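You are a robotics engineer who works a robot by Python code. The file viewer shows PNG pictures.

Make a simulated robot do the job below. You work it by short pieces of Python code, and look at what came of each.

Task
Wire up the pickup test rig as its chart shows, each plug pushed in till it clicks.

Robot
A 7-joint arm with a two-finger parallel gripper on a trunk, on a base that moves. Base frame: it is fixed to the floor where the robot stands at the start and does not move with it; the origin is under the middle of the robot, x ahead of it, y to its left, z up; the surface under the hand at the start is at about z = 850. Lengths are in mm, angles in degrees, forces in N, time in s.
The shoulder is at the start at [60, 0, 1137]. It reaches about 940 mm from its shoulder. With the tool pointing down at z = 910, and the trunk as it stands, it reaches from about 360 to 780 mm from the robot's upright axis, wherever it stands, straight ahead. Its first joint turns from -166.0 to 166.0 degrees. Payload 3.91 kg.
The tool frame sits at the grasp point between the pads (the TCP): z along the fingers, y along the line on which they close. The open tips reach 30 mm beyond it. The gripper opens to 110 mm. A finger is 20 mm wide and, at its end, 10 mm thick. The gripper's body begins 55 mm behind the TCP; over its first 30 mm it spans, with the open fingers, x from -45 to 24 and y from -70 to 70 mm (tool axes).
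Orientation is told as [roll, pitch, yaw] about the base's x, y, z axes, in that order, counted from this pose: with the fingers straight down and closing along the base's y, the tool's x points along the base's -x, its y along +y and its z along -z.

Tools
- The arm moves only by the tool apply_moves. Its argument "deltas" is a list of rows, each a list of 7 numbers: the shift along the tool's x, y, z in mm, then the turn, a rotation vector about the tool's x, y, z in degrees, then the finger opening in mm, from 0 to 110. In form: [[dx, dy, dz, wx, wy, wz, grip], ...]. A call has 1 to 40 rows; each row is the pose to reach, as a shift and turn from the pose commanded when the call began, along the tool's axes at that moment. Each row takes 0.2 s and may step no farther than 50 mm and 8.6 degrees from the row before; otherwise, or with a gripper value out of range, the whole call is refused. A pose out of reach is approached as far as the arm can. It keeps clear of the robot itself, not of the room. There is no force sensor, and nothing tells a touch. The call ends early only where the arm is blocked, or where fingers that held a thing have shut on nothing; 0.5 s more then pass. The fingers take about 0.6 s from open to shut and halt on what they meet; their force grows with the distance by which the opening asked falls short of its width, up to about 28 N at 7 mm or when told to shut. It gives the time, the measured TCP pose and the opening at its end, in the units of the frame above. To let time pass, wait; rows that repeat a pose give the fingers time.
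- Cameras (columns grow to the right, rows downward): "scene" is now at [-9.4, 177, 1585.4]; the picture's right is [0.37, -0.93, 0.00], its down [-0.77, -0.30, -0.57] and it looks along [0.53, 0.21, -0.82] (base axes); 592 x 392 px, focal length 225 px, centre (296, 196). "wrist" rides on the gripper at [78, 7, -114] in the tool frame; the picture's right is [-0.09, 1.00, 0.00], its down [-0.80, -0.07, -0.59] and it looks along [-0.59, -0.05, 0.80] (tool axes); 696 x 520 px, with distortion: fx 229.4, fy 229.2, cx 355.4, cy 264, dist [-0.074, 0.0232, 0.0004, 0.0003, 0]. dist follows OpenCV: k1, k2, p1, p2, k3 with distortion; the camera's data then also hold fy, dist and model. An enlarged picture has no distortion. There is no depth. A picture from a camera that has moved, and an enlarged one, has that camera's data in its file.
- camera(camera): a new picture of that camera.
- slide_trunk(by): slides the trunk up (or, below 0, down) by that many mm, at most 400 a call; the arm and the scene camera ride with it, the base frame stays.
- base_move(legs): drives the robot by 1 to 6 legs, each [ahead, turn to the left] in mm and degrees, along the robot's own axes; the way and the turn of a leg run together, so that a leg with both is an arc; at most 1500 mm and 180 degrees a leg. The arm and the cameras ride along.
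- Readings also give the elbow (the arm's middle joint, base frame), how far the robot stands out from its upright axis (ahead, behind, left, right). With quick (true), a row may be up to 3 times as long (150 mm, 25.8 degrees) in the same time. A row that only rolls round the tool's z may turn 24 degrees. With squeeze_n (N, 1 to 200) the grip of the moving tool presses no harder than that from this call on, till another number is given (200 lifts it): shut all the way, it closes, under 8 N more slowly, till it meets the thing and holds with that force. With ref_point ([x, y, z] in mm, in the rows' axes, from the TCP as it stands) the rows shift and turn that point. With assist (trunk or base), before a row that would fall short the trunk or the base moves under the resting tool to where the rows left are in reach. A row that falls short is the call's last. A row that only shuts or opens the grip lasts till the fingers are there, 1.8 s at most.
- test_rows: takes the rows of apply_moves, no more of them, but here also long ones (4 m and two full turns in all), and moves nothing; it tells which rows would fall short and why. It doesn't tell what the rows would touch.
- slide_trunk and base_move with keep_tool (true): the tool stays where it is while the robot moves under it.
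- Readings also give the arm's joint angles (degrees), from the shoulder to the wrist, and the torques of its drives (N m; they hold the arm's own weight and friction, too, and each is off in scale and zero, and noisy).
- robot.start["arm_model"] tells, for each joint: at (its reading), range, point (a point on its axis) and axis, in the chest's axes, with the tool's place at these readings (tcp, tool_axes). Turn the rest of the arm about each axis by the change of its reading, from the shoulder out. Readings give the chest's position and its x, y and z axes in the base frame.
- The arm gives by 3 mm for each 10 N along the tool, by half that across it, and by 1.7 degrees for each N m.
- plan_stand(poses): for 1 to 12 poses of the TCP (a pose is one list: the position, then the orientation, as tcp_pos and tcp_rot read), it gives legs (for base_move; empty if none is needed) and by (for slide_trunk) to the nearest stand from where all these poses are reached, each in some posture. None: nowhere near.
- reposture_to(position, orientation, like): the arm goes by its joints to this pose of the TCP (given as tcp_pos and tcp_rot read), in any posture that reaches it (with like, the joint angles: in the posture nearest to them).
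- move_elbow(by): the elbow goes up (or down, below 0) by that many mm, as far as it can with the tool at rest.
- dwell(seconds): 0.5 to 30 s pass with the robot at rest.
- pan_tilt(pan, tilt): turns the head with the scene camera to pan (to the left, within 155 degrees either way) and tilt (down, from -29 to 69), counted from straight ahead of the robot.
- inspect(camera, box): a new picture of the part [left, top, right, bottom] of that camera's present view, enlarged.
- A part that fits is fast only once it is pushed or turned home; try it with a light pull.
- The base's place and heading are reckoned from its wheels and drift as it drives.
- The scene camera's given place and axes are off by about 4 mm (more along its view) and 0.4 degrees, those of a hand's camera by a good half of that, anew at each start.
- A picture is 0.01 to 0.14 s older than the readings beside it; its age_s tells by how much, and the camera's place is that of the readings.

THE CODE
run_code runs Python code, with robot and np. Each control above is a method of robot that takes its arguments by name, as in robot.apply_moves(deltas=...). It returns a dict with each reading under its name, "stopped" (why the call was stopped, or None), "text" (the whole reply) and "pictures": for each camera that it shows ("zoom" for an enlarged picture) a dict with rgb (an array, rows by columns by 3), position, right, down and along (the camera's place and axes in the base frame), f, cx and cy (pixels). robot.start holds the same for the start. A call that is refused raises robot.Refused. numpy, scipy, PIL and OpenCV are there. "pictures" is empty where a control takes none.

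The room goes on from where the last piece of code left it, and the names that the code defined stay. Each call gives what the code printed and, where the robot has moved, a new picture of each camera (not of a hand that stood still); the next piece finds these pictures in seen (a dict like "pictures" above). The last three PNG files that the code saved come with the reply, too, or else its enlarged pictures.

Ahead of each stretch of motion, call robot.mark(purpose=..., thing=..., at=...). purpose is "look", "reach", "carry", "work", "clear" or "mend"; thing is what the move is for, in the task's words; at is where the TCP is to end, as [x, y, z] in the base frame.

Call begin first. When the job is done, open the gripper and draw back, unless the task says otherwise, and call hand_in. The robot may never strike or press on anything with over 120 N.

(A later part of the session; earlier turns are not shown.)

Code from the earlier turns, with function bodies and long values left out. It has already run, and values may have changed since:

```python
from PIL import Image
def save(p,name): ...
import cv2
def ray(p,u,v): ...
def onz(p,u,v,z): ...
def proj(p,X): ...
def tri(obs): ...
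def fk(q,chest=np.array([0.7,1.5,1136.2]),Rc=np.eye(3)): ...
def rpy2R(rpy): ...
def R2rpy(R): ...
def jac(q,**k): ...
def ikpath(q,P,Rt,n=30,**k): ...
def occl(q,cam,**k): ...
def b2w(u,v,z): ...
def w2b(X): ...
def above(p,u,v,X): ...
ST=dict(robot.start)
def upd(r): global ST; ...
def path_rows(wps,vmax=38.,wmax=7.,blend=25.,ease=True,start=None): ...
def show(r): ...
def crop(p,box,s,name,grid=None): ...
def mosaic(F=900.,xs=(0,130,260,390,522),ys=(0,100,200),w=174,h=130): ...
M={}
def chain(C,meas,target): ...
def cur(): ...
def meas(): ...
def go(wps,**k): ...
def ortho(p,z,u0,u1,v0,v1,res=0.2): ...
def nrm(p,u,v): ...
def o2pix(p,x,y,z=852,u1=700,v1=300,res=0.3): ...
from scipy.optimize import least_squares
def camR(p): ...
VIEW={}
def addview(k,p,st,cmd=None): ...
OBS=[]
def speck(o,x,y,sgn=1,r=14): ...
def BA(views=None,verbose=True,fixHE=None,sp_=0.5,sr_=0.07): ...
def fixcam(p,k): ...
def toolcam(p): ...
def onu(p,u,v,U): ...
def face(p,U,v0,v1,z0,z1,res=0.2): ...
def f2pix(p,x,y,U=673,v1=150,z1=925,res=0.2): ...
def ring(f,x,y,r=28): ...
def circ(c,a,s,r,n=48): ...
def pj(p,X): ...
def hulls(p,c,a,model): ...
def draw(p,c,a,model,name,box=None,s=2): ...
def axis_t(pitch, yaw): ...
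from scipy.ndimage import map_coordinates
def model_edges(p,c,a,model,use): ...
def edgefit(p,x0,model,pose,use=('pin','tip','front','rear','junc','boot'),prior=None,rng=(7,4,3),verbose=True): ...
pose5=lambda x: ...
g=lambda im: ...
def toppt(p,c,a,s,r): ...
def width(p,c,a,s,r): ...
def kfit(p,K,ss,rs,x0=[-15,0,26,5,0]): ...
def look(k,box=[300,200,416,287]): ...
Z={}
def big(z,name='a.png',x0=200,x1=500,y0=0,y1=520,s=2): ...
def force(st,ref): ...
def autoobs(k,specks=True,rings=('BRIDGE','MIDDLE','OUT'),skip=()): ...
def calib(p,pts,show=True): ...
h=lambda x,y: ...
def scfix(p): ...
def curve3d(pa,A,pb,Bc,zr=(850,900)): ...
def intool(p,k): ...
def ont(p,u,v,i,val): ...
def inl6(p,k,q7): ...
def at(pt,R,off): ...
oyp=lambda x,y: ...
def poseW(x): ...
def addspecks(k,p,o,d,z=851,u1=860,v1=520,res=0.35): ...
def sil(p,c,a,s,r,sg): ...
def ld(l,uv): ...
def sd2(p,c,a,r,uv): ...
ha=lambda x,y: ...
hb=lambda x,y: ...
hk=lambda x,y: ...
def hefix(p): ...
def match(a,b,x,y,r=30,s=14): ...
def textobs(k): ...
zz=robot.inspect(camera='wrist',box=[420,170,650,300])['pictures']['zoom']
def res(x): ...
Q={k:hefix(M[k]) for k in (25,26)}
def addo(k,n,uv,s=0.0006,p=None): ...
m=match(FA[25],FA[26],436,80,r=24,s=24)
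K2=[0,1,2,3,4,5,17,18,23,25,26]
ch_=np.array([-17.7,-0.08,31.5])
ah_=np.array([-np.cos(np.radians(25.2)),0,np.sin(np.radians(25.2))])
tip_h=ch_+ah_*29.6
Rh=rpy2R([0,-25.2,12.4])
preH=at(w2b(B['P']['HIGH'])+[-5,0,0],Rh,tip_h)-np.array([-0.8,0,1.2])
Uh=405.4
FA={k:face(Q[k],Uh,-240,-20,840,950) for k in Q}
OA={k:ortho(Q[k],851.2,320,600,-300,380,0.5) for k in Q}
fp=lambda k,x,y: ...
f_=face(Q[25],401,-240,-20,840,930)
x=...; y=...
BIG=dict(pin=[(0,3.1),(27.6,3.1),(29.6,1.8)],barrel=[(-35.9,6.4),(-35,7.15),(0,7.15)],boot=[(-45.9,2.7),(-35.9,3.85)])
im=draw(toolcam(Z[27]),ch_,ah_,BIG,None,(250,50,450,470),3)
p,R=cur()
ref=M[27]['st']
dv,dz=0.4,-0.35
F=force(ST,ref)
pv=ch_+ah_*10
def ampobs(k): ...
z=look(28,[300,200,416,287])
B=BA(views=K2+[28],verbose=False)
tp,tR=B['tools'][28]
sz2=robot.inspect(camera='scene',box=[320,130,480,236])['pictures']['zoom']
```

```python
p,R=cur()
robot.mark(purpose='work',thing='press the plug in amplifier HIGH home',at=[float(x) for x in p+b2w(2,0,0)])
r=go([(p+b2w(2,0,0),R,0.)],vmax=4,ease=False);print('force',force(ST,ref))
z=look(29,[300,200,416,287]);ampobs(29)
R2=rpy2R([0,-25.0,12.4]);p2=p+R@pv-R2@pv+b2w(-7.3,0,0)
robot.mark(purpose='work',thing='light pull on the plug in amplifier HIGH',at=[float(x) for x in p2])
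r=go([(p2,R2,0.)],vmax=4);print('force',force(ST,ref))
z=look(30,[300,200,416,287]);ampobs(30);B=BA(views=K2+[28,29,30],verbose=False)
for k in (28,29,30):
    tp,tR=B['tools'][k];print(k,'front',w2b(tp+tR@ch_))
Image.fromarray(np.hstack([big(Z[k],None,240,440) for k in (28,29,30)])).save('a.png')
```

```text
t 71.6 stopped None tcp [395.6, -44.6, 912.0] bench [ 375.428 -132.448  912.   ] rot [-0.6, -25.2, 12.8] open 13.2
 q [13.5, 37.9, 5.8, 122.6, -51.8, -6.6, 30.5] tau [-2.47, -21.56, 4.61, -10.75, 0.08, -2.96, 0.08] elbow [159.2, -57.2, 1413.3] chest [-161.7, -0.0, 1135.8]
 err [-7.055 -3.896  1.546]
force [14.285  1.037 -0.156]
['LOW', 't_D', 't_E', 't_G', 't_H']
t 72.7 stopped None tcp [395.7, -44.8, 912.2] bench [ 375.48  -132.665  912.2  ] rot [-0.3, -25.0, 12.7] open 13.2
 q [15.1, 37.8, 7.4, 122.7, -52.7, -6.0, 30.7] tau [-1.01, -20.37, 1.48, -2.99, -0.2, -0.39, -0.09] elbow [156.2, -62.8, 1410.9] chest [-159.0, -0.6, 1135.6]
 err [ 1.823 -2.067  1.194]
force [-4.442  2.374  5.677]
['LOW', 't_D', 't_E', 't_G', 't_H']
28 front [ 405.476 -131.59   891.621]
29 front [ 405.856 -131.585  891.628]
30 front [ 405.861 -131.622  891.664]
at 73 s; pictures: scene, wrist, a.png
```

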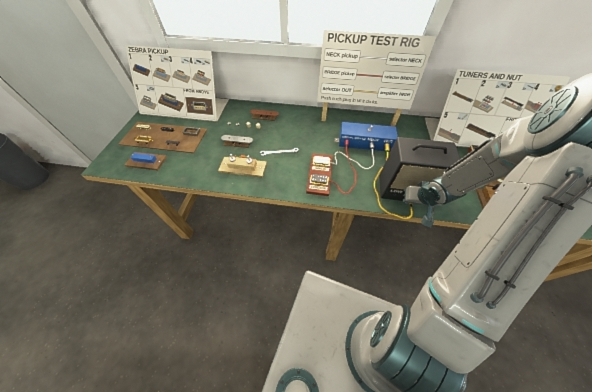

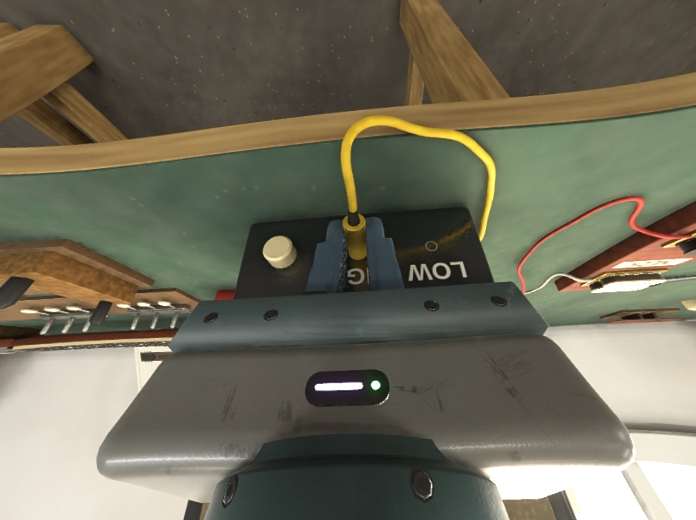

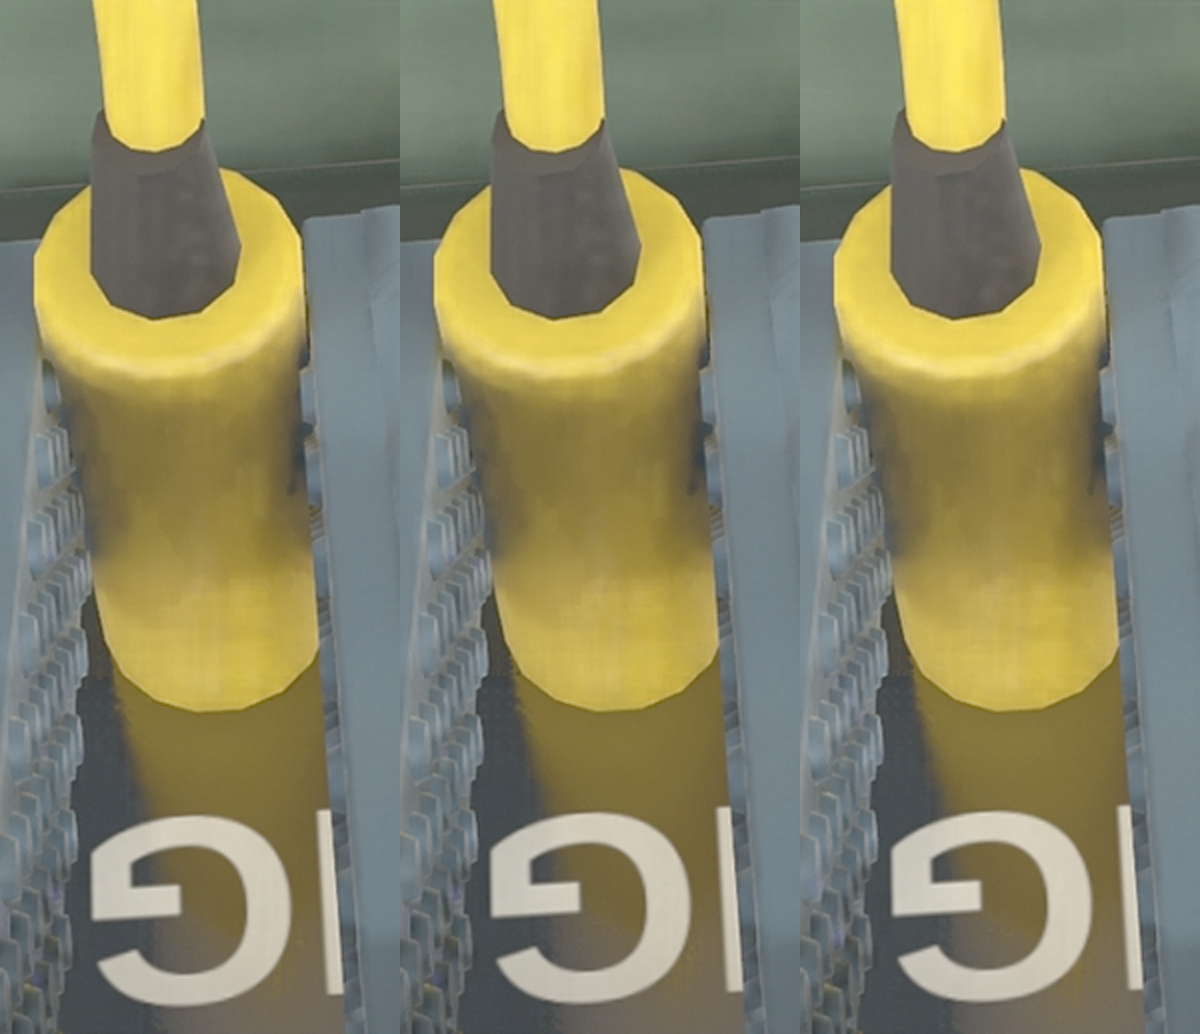

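```python
Bamp=B
B=BA(views=[0,1,2,3,4,5,6,10,15,17,18,20,21,22],verbose=False)
for n in ('BRIDGE','MIDDLE','NECK','OUT','x1','x2','x3','x4'): print(n,w2b(B['P'][n]))
SM=dict(pin=[(0,1.75),(0.1,1.75),(0.2,0.8)],barrel=[(-28,5.2),(-27.2,5.93),(0,5.93)],boot=[(-38,2.6),(-28,3.85)])
qq=fixcam(zz,22);ims=[]
for n,kp in dict(NECK=[(198,329),(191,423),(168,655)],BRIDGE=[(1240,251),(1210,349),(1110,594)]).items():
    S=w2b(B['P'][n]);out=[]
    for (s_,r_),uv in zip([(-38.03,1.8),(-28.0,3.85),(0.07,5.9)],kp):
        def rs_(x):
            c,a=poseW([x[0],S[1],S[2],0,-0.1]);U=pj(qq,circ(c,a,s_,r_,720));t=np.array(h(*uv));m=U[:,1]>U[:,1].mean()
            i=np.argmin(np.abs(U[m][:,0]-t[0]));return U[m][i,1]-t[1]
        from scipy.optimize import brentq
        out.append(brentq(lambda u:rs_([u]),665,678)-S[0])
    print(n,'front face beyond ring by (boot end, barrel rear, barrel front)',np.round(out,2))
im=None;p_=dict(qq)
a1=draw(qq,*poseW([*w2b(B['P']['NECK']),0,-0.1]),SM,None,(30,140,150,350),4);a2=draw(qq,*poseW([*w2b(B['P']['BRIDGE']),0,-0.1]),SM,None,(490,105,660,315),4)
Image.fromarray(np.hstack([a1,a2])).save('a.png')
q20=fixcam(M[20],20);u_=pj(q20,B['P']['BRIDGE']).astype(int);q17_=fixcam(M[17],17);v_=pj(q17_,B['P']['NECK']).astype(int)
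a1=draw(q20,*poseW([*w2b(B['P']['BRIDGE']),0,-0.1]),SM,None,(u_[0]-70,u_[1]-220,u_[0]+170,u_[1]+40),3)
a2=draw(q17_,*poseW([*w2b(B['P']['NECK']),0,-0.1]),SM,None,(v_[0]-150,v_[1]-220,v_[0]+70,v_[1]+40),3)
Image.fromarray(np.hstack([a2,a1])).save('b.png')
Bbox=B;B=Bamp
```

```text
BRIDGE [671.894 105.854 890.787]
MIDDLE [671.794  50.882 890.785]
NECK [671.839  -4.09  890.597]
OUT [671.695 -69.115 890.652]
x1 [672.243 123.392 908.994]
x2 [672.216 106.208 909.005]
x3 [672.232  87.077 908.95 ]
x4 [672.192  67.872 908.977]
NECK front face beyond ring by (boot end, barrel rear, barrel front) [-0.24 -0.28 -0.04]
BRIDGE front face beyond ring by (boot end, barrel rear, barrel front) [0.3  0.08 0.16]
at 73 s; pictures: a.png, b.png
```

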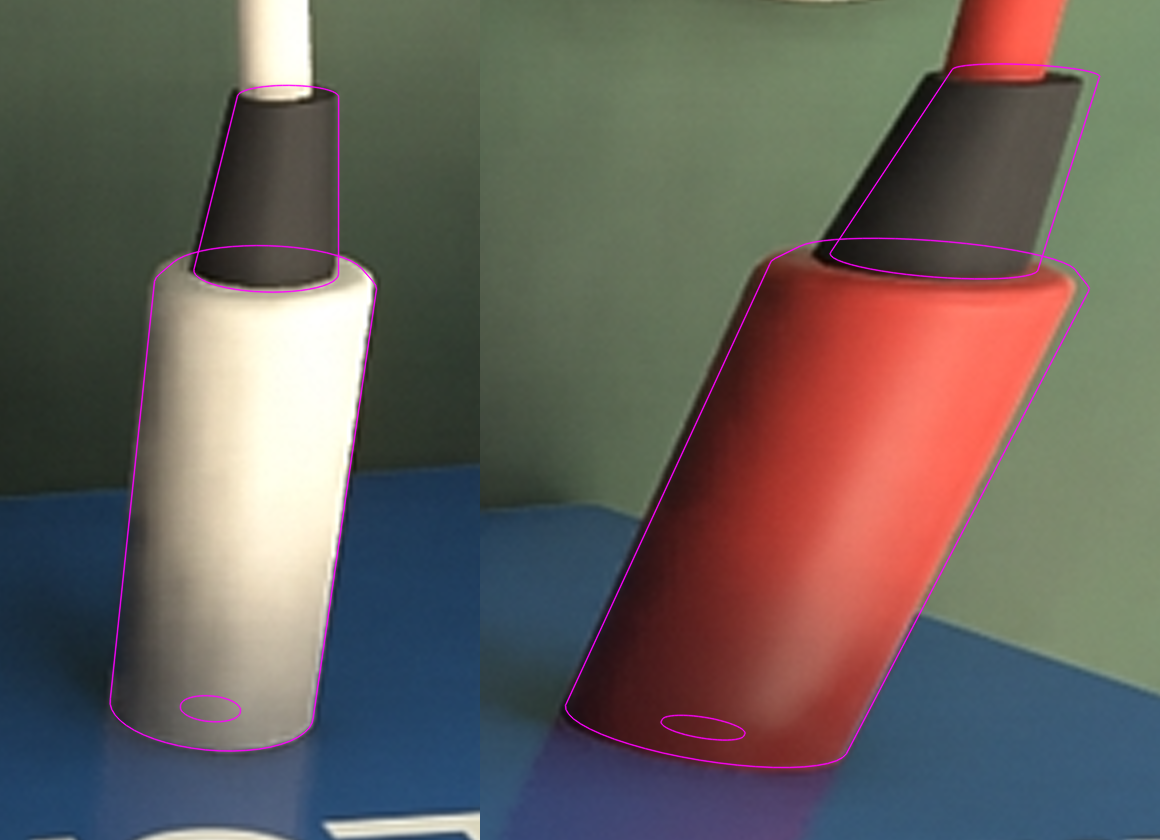

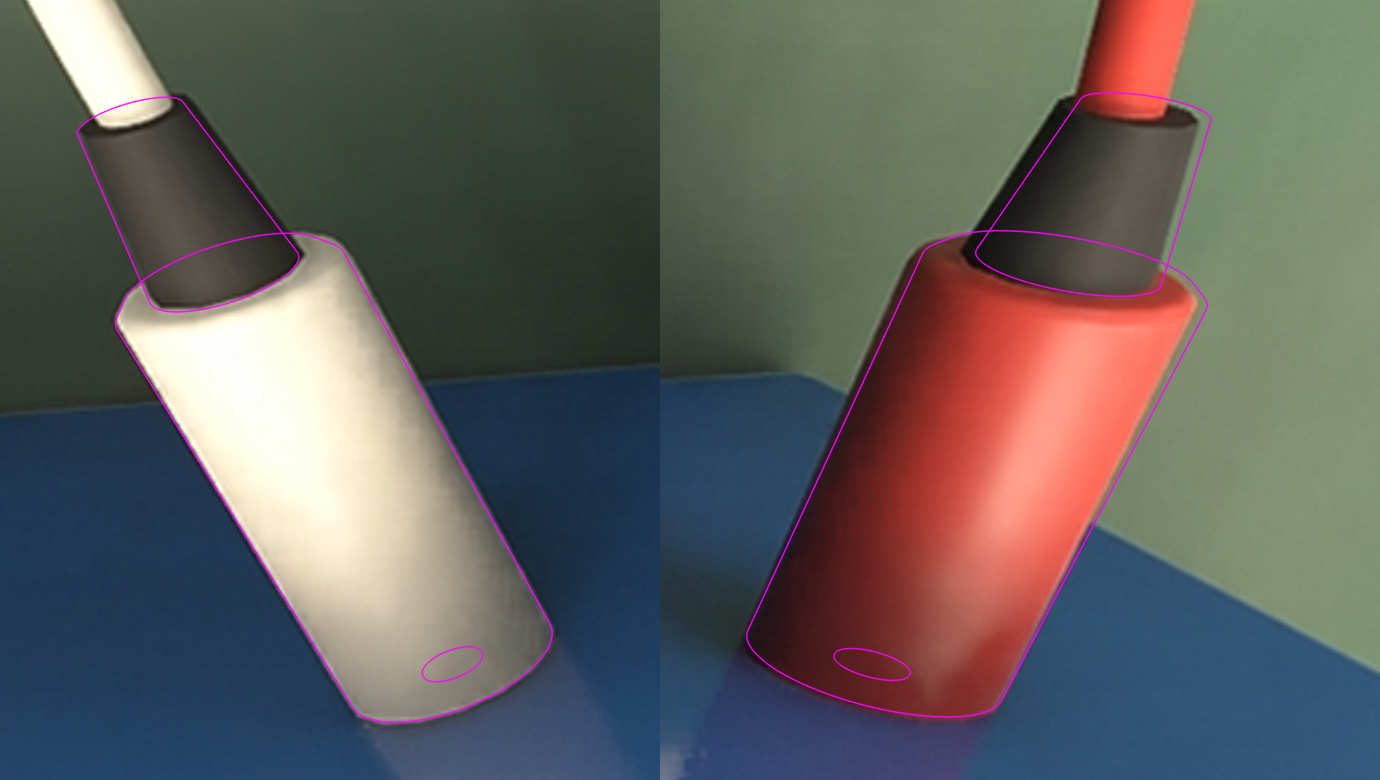

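```python
R3=rpy2R([0,-26.5,12.4]);p3=p+R@pv-R3@pv+b2w(7.5,0,0)
robot.mark(purpose='work',thing='press the plug in amplifier HIGH home',at=[float(x) for x in p3])
r=go([(p3,R3,0.)],vmax=4);print('force',force(ST,ref))
z=look(31,[300,200,416,287]);ampobs(31);B=BA(views=K2+[28,29,30,31],verbose=False)
for k in (28,29,30,31):
    tp,tR=B['tools'][k];print(k,'front',w2b(tp+tR@ch_),R2rpy(tR),match(np.asarray(Z[29]['rgb'])[...,2:],np.asarray(Z[k]['rgb'])[...,2:],340,430,r=28,s=8))
Image.fromarray(np.hstack([big(Z[k],None,240,440) for k in (29,30,31)])).save('a.png')
```

```text
t 74.2 stopped None tcp [395.8, -44.7, 912.1] bench [ 375.6  -132.59  912.1 ] rot [-0.6, -25.2, 12.9] open 13.2
 q [14.2, 38.2, 6.7, 122.3, -52.3, -5.9, 30.6] tau [-4.48, -24.25, 6.33, -14.99, 0.16, -4.72, -0.07] elbow [159.0, -60.8, 1412.7] chest [-162.4, 0.2, 1135.5]
 err [-11.972  -5.18    2.132]
force [22.584  1.729  1.846]
['LOW', 't_D', 't_E', 't_G', 't_H']
28 front [ 405.482 -131.616  891.581] [ -0.542 -25.408  12.746] (np.float64(340.1796427965164), np.float64(431.4599629044533), np.float32(0.991598))
29 front [ 405.862 -131.611  891.587] [ -0.573 -25.361  12.77 ] (np.float64(340.0002017194347), np.float64(429.9990418005036), np.float32(1.0))
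30 front [ 405.868 -131.648  891.623] [ -0.33  -25.079  12.852] (np.float64(340.5309827923775), np.float64(429.32016602158546), np.float32(0.9940738))
31 front [ 405.932 -131.61   891.566] [ -0.574 -25.182  12.824] (np.float64(339.84025806188583), np.float64(429.7297648191452), np.float32(0.996418))
at 74 s; pictures: scene, wrist, a.png
```

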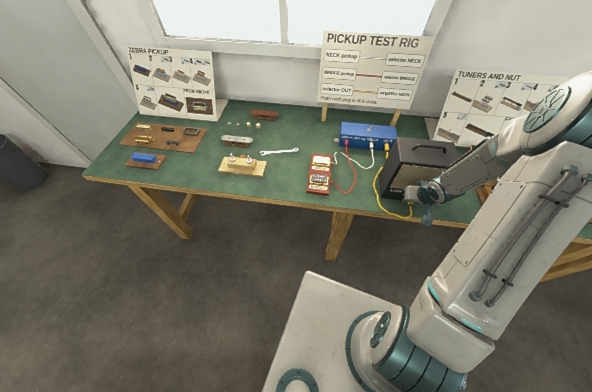

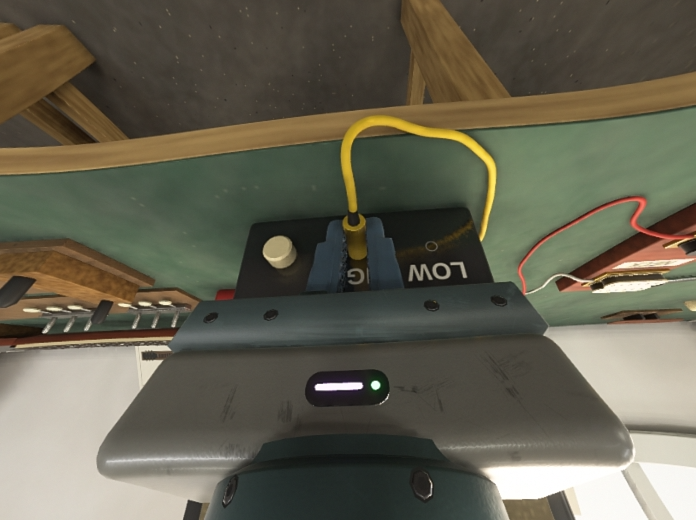

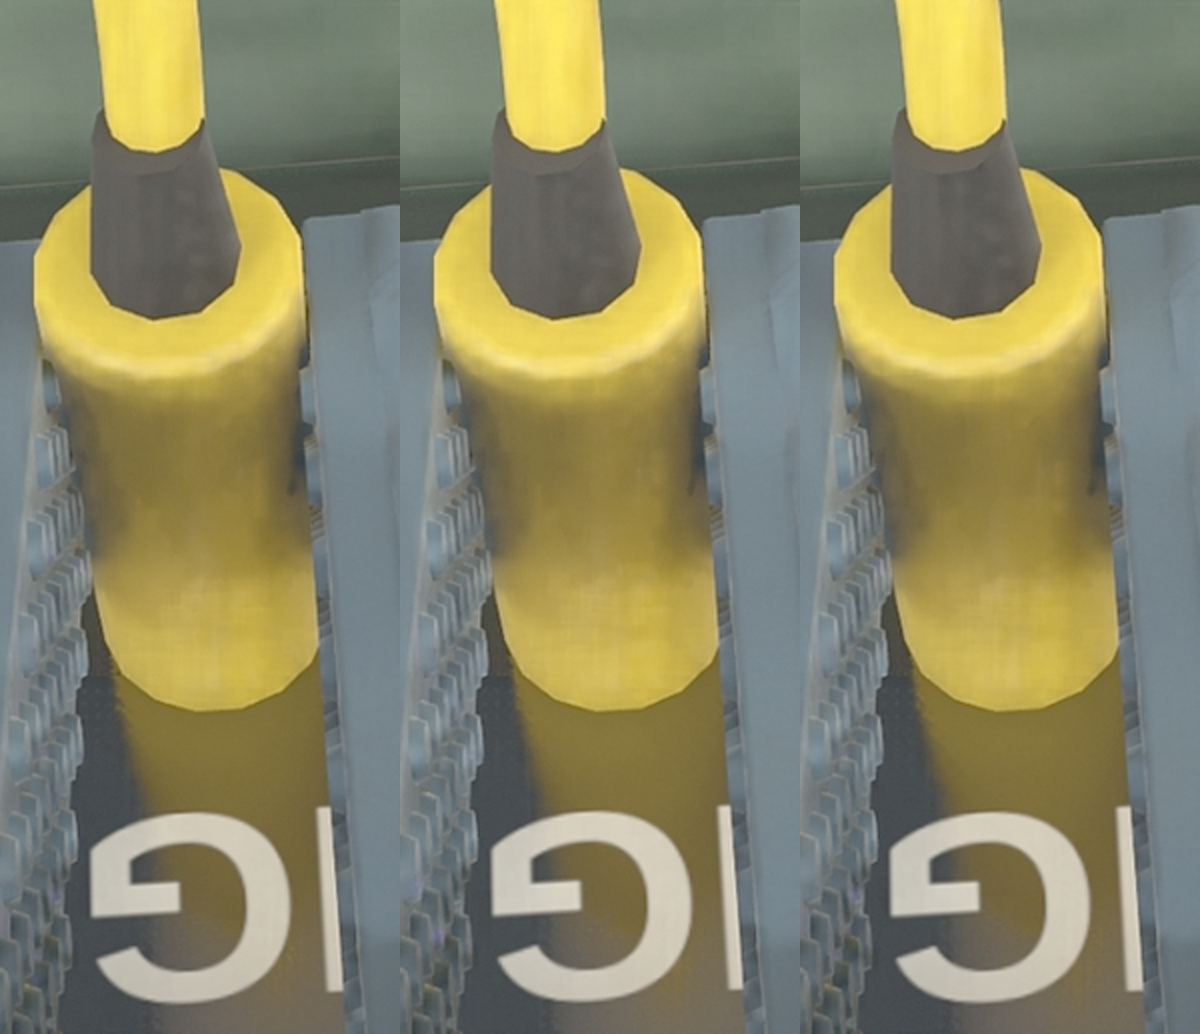

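```python
pn=p+b2w(-5.4,0,0.3)
end=b2w(345,-125,1050)
robot.mark(purpose='clear',thing='plug in amplifier HIGH',at=[float(x) for x in end])
r=go([(pn,R,0.)],vmax=6,ease=False,then_grip=27)
r=go([(pn+b2w(-12,0,35),R,27.),(end,rpy2R([0,-15,12.4]),90.)],vmax=26)
z=look(32,[290,130,406,217]);Q[32]=hefix(M[32])
u_=proj(hefix(seen['wrist'] if False else robot.camera(camera='wrist')['pictures']['wrist']),B['P']['HIGH']+b2w(-12,15,0)).astype(int)
Z[32]=robot.inspect(camera='wrist',box=[int(u_[0]-58),int(u_[1]-43),int(u_[0]+58),int(u_[1]+44)])['pictures']['zoom']
big(Z[32],'a.png',0,696)
FA[32]=face(Q[32],Uh,-240,-20,840,950);OA[32]=ortho(Q[32],851.2,320,600,-300,380,0.5)
Image.fromarray(np.vstack([g(FA[32]),OA[32][:,200:1300]])).save('f.png')
sz3=robot.inspect(camera='scene',box=[290,115,470,234])['pictures']['zoom'];crop(sz3,(0,0,592,392),2,'s.png')
```

```text
t 75.3 stopped None tcp [395.7, -42.5, 911.8] bench [ 375.998 -130.424  911.8  ] rot [-0.6, -25.9, 13.0] open 27.2
 q [12.7, 37.7, 4.6, 123.3, -51.1, -8.2, 29.8] tau [0.16, -20.01, 1.27, -4.38, -0.09, -0.43, 0.02] elbow [154.3, -53.5, 1413.7] chest [-158.6, -1.9, 1136.0]
 err [ 0.255 -0.132  1.046]
t 77.3 stopped None tcp [364.0, -45.4, 1050.6] bench [ 344.458 -126.119 1050.6  ] rot [-0.5, -14.8, 13.0] open 90.0
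 q [55.3, 29.6, 58.4, 120.1, -39.5, 34.4, 14.8] tau [-0.42, -14.63, 4.14, -6.26, -0.05, -0.16, 0.05] elbow [41.8, -149.6, 1454.9] chest [-158.7, -1.7, 1135.5]
 err [-0.277 -1.212  0.6  ]
at 77 s; pictures: scene, wrist, a.png, f.png, s.png
```

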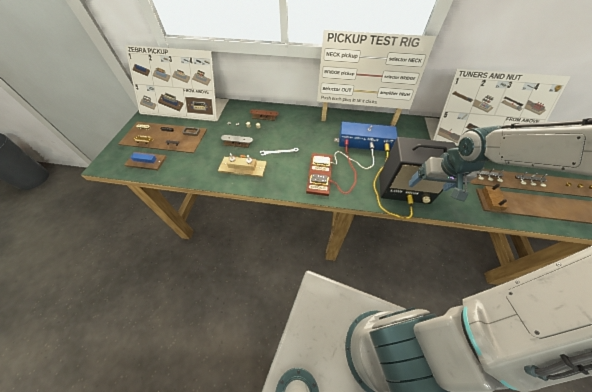

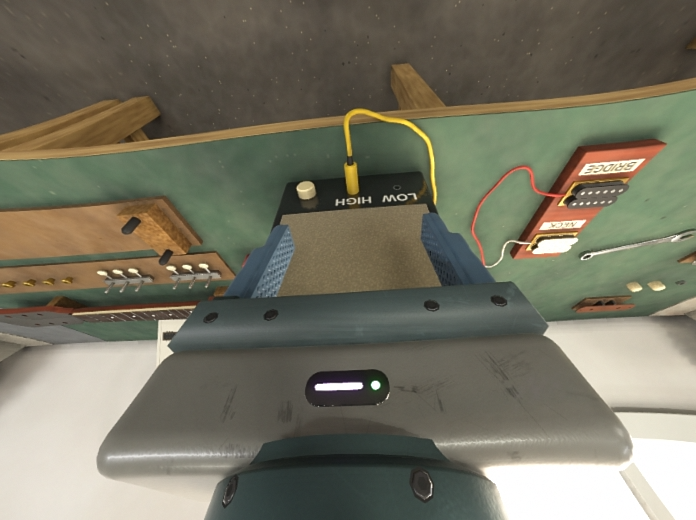

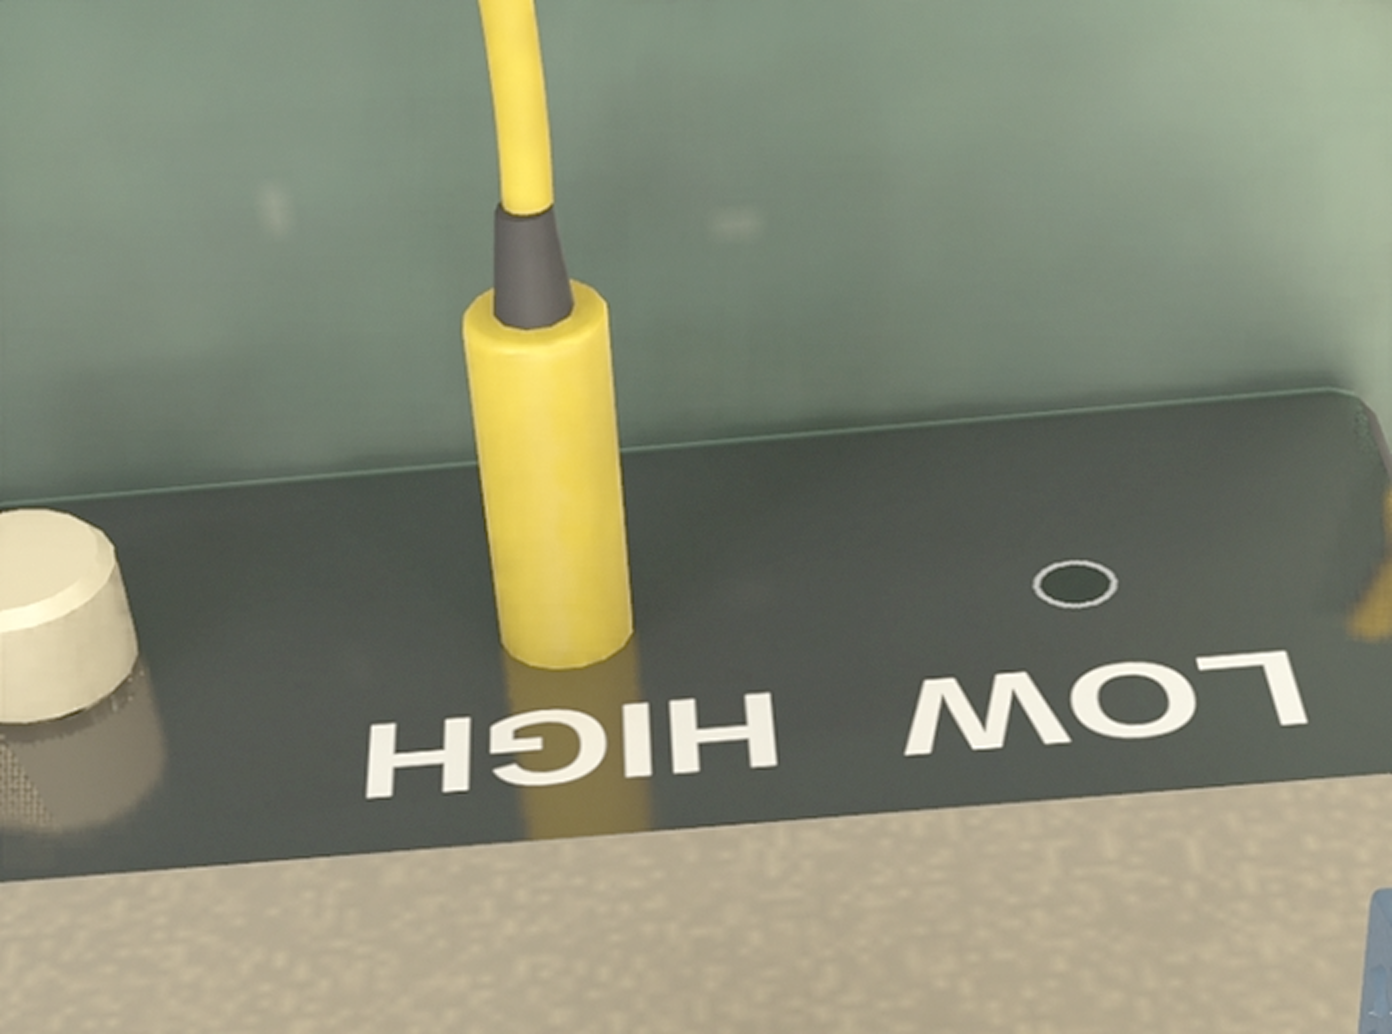

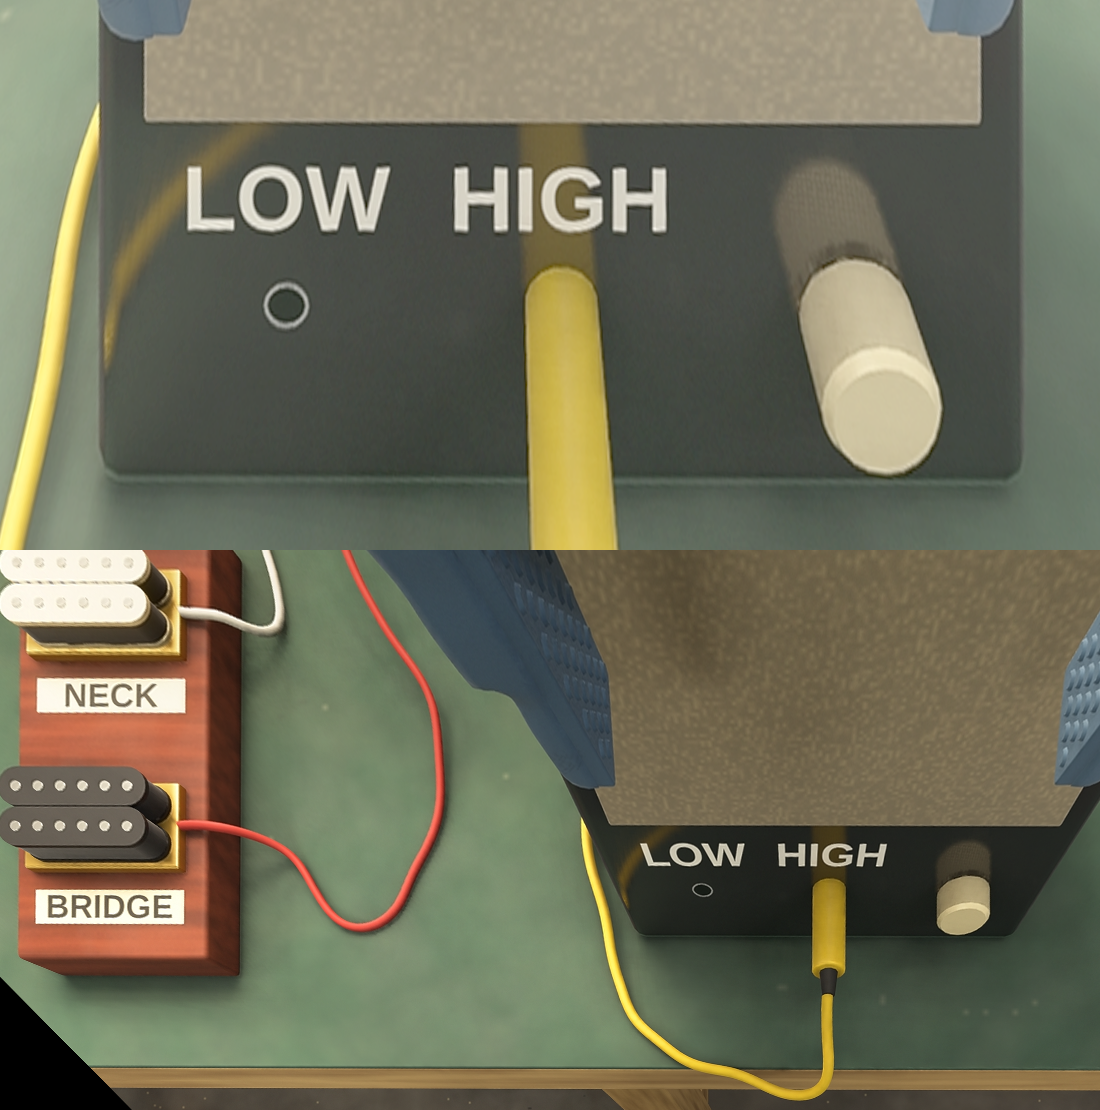

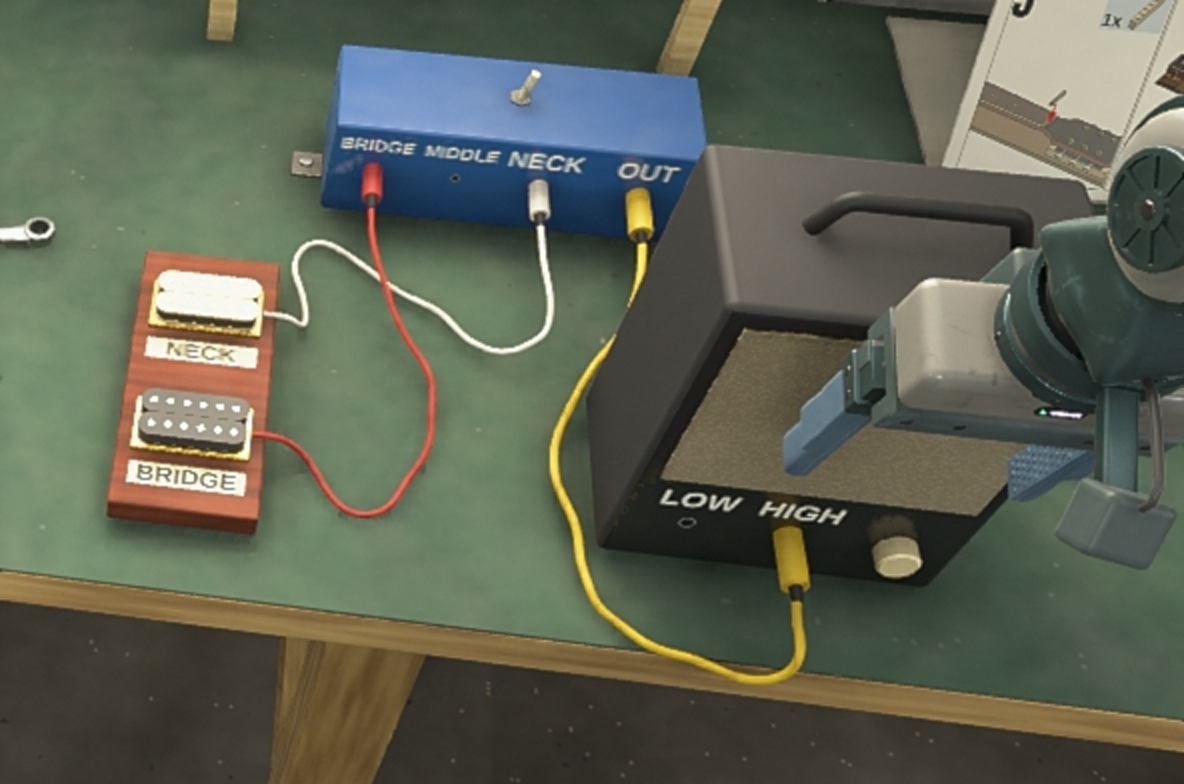

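```python
def arcfit(f,x,y,r,res,angs):
    im=cv2.GaussianBlur(f.astype(np.float32),(0,0),1.0);pts=[]
    for t in np.radians(angs):
        n=np.array([np.sin(t),-np.cos(t)]);ts=np.arange(r/res-1.6/res,r/res+1.6/res,0.25);S=np.array([x,y])+np.outer(ts,n)
        pr=np.stack([map_coordinates(im[...,ch],[S[:,1],S[:,0]],order=1) for ch in range(3)],1)
        gg=np.convolve(np.linalg.norm(np.gradient(pr,axis=0),axis=1),np.hanning(21),'same');pts.append(S[gg.argmax()])
    pts=np.array(pts);s=least_squares(lambda c:np.linalg.norm(pts-c,axis=1)-r/res,[x,y],loss='soft_l1');return s.x,pts
q=hefix(Z[32]);f=face(q,Uh,-160,-50,875,925,0.1)
xl,yl=272,355
for _ in range(2): xl,yl,rr=ring(f,int(xl),int(yl),56)
def base_y(f,x0,x1,y0,y1):
    pr=f[y0:y1,x0:x1,2].astype(float).mean(1);d=np.clip(-np.gradient(pr),0,None);d=np.clip(d-0.3*d.max(),0,None);return y0+(d*np.arange(len(d))).sum()/d.sum()
b1,b2=base_y(f,110,160,195,235),base_y(f,1015,1028,195,235);sl=(b2-b1)/(1021-135)
cc,pts=arcfit(f,xl+550,yl,7.15,0.1,np.arange(-55,56,5));cam=w2b(q['position']);tn=(Uh-cam[0])/(cam[2]-891-7)
print('HIGH: ring r',rr*.1,'slope',sl,'dx',(cc[0]-xl)*.1,'apparent rise',(yl+sl*550-cc[1])*.1,'depth beyond ring',(yl+sl*550-cc[1])*.1*tn)
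ims=[f[200:450,int(xl)+425:int(xl)+675]]
Bamp=B;B=Bbox
for n,k,p_,r_ in [('OUT',22,Z[22],7.15),('OUT',21,Z[21],7.15),('BRIDGE',17,Z[17],5.9),('NECK',10,Z[10],5.9),('NECK',22,zz,5.9),('BRIDGE',22,zz,5.9)]:
    S=w2b(B['P'][n]);q=fixcam(p_,k);f=face(q,S[0],S[1]-12.5,S[1]+12.5,S[2]-10,S[2]+15,0.1)[:250,:250];cam=w2b(q['position']);tn=(S[0]-cam[0])/(cam[2]-S[2]-r_)
    a0=np.degrees(np.arctan2(cam[1]-S[1],cam[2]-S[2]))
    cc,pts=arcfit(f,125,150,r_,0.1,np.arange(-45,46,5)-a0)
    print(n,k,'dx %.2f rise %.2f depth beyond ring %.2f'%((cc[0]-125)*.1,(150-cc[1])*.1,(150-cc[1])*.1*tn));ims.append(f)
B=Bamp
for k in (28,29,31):
    S=w2b(B['P']['HIGH']);q=fixcam(Z[k],k);f=face(q,S[0],S[1]-12.5,S[1]+12.5,S[2]-10,S[2]+15,0.1)[:250,:250];cam=w2b(q['position']);tn=(S[0]-cam[0])/(cam[2]-S[2]-7)
    cc,pts=arcfit(f,125,150,7.15,0.1,np.arange(-45,46,5));print('HIGH',k,'rise %.2f tan %.2f'%((150-cc[1])*.1,tn))
Image.fromarray(g(np.hstack(ims[:5]))).save('a.png')
cz=robot.inspect(camera='scene',box=[305,25,440,115])['pictures']['zoom'];save(cz,'c.png')
sz4=robot.inspect(camera='scene',box=[320,105,418,170])['pictures']['zoom'];crop(sz4,(0,0,592,392),2,'s.png')
```

```text
HIGH: ring r 4.0614034299726205 slope 0.003538814235929868 dx 54.90452954814764 apparent rise 0.6544778051003505 depth beyond ring 0.4444891093595353
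OUT 22 dx -0.05 rise 0.28 depth beyond ring 0.15
OUT 21 dx -0.07 rise 0.35 depth beyond ring 0.19
BRIDGE 17 dx -0.09 rise 0.36 depth beyond ring 0.26
NECK 10 dx -0.19 rise -0.45 depth beyond ring -0.23
NECK 22 dx 0.01 rise -0.04 depth beyond ring -0.02
BRIDGE 22 dx 0.80 rise 0.32 depth beyond ring 0.17
HIGH 28 rise 0.17 tan 1.77
HIGH 29 rise 0.35 tan 1.76
HIGH 31 rise 0.38 tan 1.75
at 77 s; pictures: a.png, c.png, s.png
```

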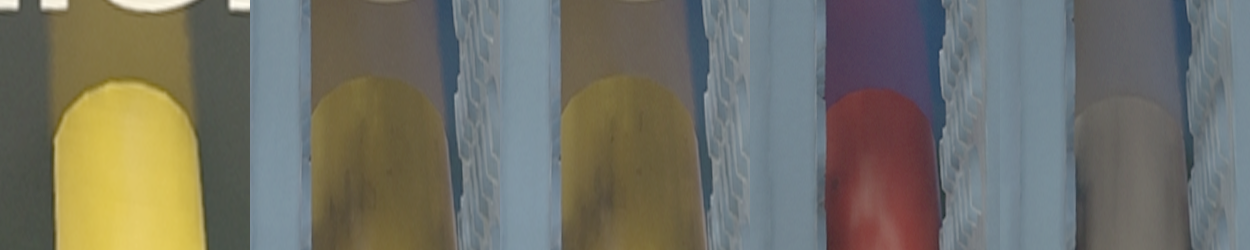

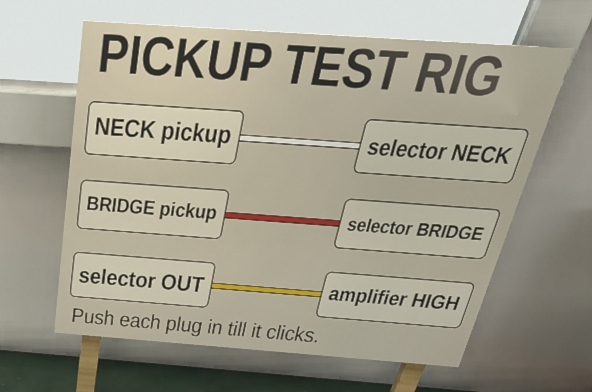

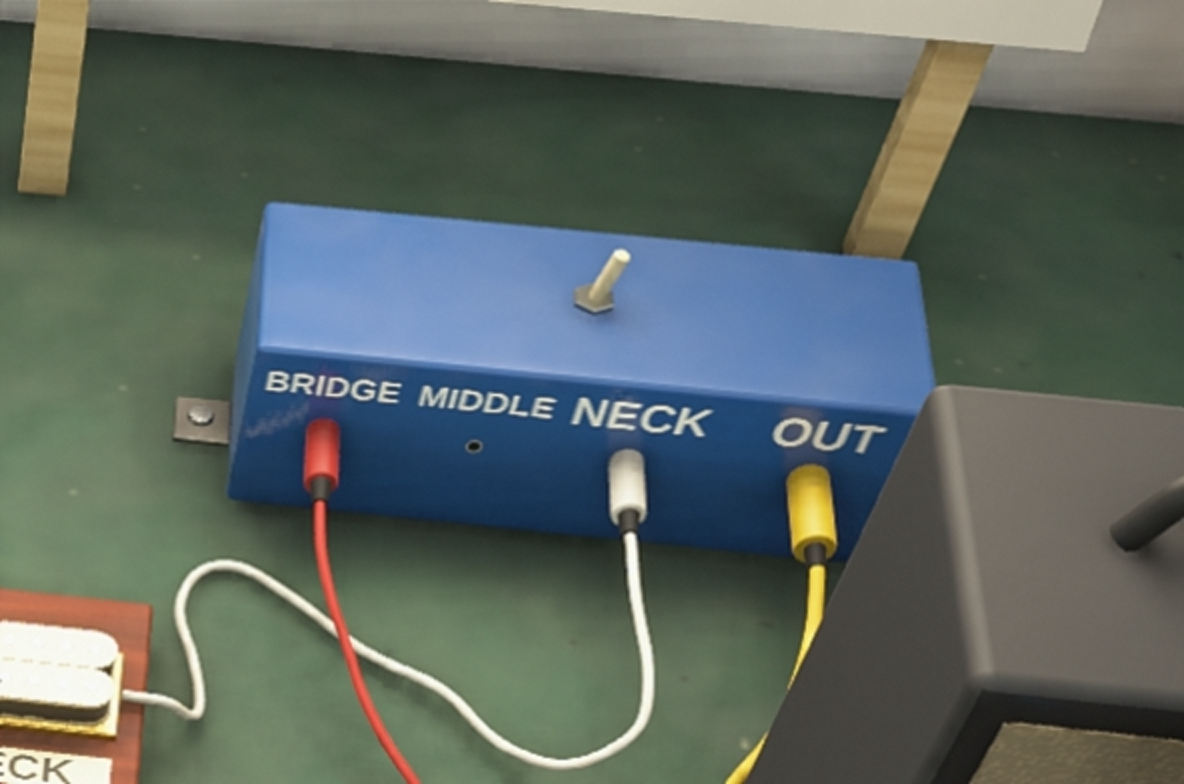

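```python
B=Bbox
def rect(p_,k,S): return face(fixcam(p_,k),S[0],S[1]-20,S[1]+20,S[2]-12,S[2]+32,0.1)[:440,:400]
for n,r_,refs,views in [('OUT',7.15,(5,6,10),[(21,Z[21]),(22,Z[22])]),('BRIDGE',5.93,(5,6,10),[(16,Z[16]),(17,Z[17]),(20,M[20]),(22,zz)]),('NECK',5.93,(5,),[(10,Z[10]),(15,M[15]),(17,M[17]),(21,M[21]),(22,zz)])]:
    S=w2b(B['P'][n])
    for k,p_ in views:
        f=rect(p_,k,S);cam=w2b(B['cams'][k][0]);a0=np.arctan2(cam[1]-S[1],cam[2]-S[2]);nn=np.array([-np.sin(a0),-np.cos(a0)])
        tn=(S[0]-cam[0])/(np.hypot(cam[1]-S[1],cam[2]-S[2])-r_)
        cc,pts=arcfit(f,200,320,r_,0.1,np.arange(-40,41,4)-np.degrees(a0));out=[]
        for kr in refs:
            fr=rect(M[kr],kr,S);x,y,_=ring(fr,200,320,52 if n=='OUT' else 38)
            m=match(fr[...,1:],f[...,1:],200,155,r=36,s=20)
            if m is None or m[2]<0.7: continue
            cr_=w2b(B['cams'][kr][0]);par=lambda c:0.35*np.array([-(c[1]-S[1]),-(c[2]-S[2]-17)])/(S[0]-c[0])/0.1
            ctr=np.array([x+m[0]-200,y+m[1]-155])-(par(cam)-par(cr_))
            out.append(((cc-ctr)@nn)*0.1*tn)
        print(n,k,'tan %.2f'%tn,'edge depth beyond ring',np.round(out,2))
B=Bamp
S=w2b(B['P']['HIGH']);fr=rect(M[26],26,S);x,y,_=ring(fr,200,320,52);cr_=w2b(B['cams'][26][0])
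q=hefix(Z[32]);f=face(q,S[0],S[1]-20,S[1]+20,S[2]-14,S[2]+30,0.1)[:440,:400];cam=w2b(q['position'])
m=match(fr[...,2:],f[...,2:],200,155,r=36,s=20);par=lambda c:0.35*np.array([-(c[1]-S[1]),-(c[2]-S[2]-17)])/(S[0]-c[0])/0.1
ctr=np.array([x+m[0]-200,y+m[1]-155])-(par(cam)-par(cr_));cc,_=arcfit(f,*ctr,7.15,0.1,np.arange(-40,41,4))
print('HIGH',m,(ctr[1]-cc[1])*0.1*(S[0]-cam[0])/(cam[2]-S[2]-7))
```

```text
OUT 21 tan 0.54 edge depth beyond ring [0.23 0.23 0.26]
OUT 22 tan 0.54 edge depth beyond ring [0.25 0.25 0.28]
Traceback (most recent call last):
  File "code68", line 7, in <module>
    f=rect(p_,k,S);cam=w2b(B['cams'][k][0]);a0=np.arctan2(cam[1]-S[1],cam[2]-S[2]);nn=np.array([-np.sin(a0),-np.cos(a0)])
  File "code68", line 3, in rect
    def rect(p_,k,S): return face(fixcam(p_,k),S[0],S[1]-20,S[1]+20,S[2]-12,S[2]+32,0.1)[:440,:400]
                                  ~~~~~~^^^^^^
  File "code16", line 7, in fixcam
    q=dict(p);c,R=B['cams'][k];q.update(position=c,right=R[:,0],down=R[:,1],along=R[:,2]);return q
                  ~~~~~~~~~^^^
KeyError: 16
at 77 s; pictures: none, as the robot has not moved
```

```python
B=Bbox
for n,r_,refs,views in [('BRIDGE',5.93,(5,6,10),[(17,Z[17]),(20,M[20]),(22,zz)]),('NECK',5.93,(5,),[(10,Z[10]),(15,M[15]),(17,M[17]),(21,M[21]),(22,zz)])]:
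    S=w2b(B['P'][n])
    for k,p_ in views:
        f=rect(p_,k,S);cam=w2b(B['cams'][k][0]);a0=np.arctan2(cam[1]-S[1],cam[2]-S[2]);nn=np.array([-np.sin(a0),-np.cos(a0)])
        tn=(S[0]-cam[0])/(np.hypot(cam[1]-S[1],cam[2]-S[2])-r_)
        cc,pts=arcfit(f,200,320,r_,0.1,np.arange(-40,41,4)-np.degrees(a0));out=[]
        for kr in refs:
            fr=rect(M[kr],kr,S);x,y,_=ring(fr,200,320,38)
            m=match(fr[...,1:],f[...,1:],200,155,r=36,s=20)
            if m is None or m[2]<0.7: continue
            cr_=w2b(B['cams'][kr][0]);par=lambda c:0.35*np.array([-(c[1]-S[1]),-(c[2]-S[2]-17)])/(S[0]-c[0])/0.1
            ctr=np.array([x+m[0]-200,y+m[1]-155])-(par(cam)-par(cr_))
            out.append(((cc-ctr)@nn)*0.1*tn)
        print(n,k,'tan %.2f'%tn,'edge depth beyond ring',np.round(out,2))
B=Bamp
S=w2b(B['P']['HIGH']);fr=rect(M[26],26,S);x,y,_=ring(fr,200,320,52);cr_=w2b(B['cams'][26][0])
q=hefix(Z[32]);f=face(q,S[0],S[1]-20,S[1]+20,S[2]-14,S[2]+30,0.1)[:440,:400];cam=w2b(q['position'])
m=match(fr[...,2:],f[...,2:],200,155,r=36,s=20);par=lambda c:0.35*np.array([-(c[1]-S[1]),-(c[2]-S[2]-17)])/(S[0]-c[0])/0.1
ctr=np.array([x+m[0]-200,y+m[1]-155])-(par(cam)-par(cr_));cc,_=arcfit(f,*ctr,7.15,0.1,np.arange(-40,41,4))
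print('HIGH',m,(ctr[1]-cc[1])*0.1*(S[0]-cam[0])/(cam[2]-S[2]-7))
```

```text
BRIDGE 17 tan 0.73 edge depth beyond ring [0.26 0.25 0.29]
BRIDGE 20 tan 0.50 edge depth beyond ring [0.3  0.29 0.34]
BRIDGE 22 tan 0.35 edge depth beyond ring [0.28 0.29 0.32]
NECK 10 tan 0.52 edge depth beyond ring [-0.26]
NECK 15 tan 0.65 edge depth beyond ring [0.21]
NECK 17 tan 0.55 edge depth beyond ring [0.13]
NECK 21 tan 0.50 edge depth beyond ring [0.09]
NECK 22 tan 0.50 edge depth beyond ring [0.08]
HIGH (np.float64(207.6127616763115), np.float64(158.1828483492136), np.float32(0.9967471)) 0.4112545693299599
at 77 s; pictures: none, as the robot has not moved
```

Request:
hand_in()

```text
Handed in.
```

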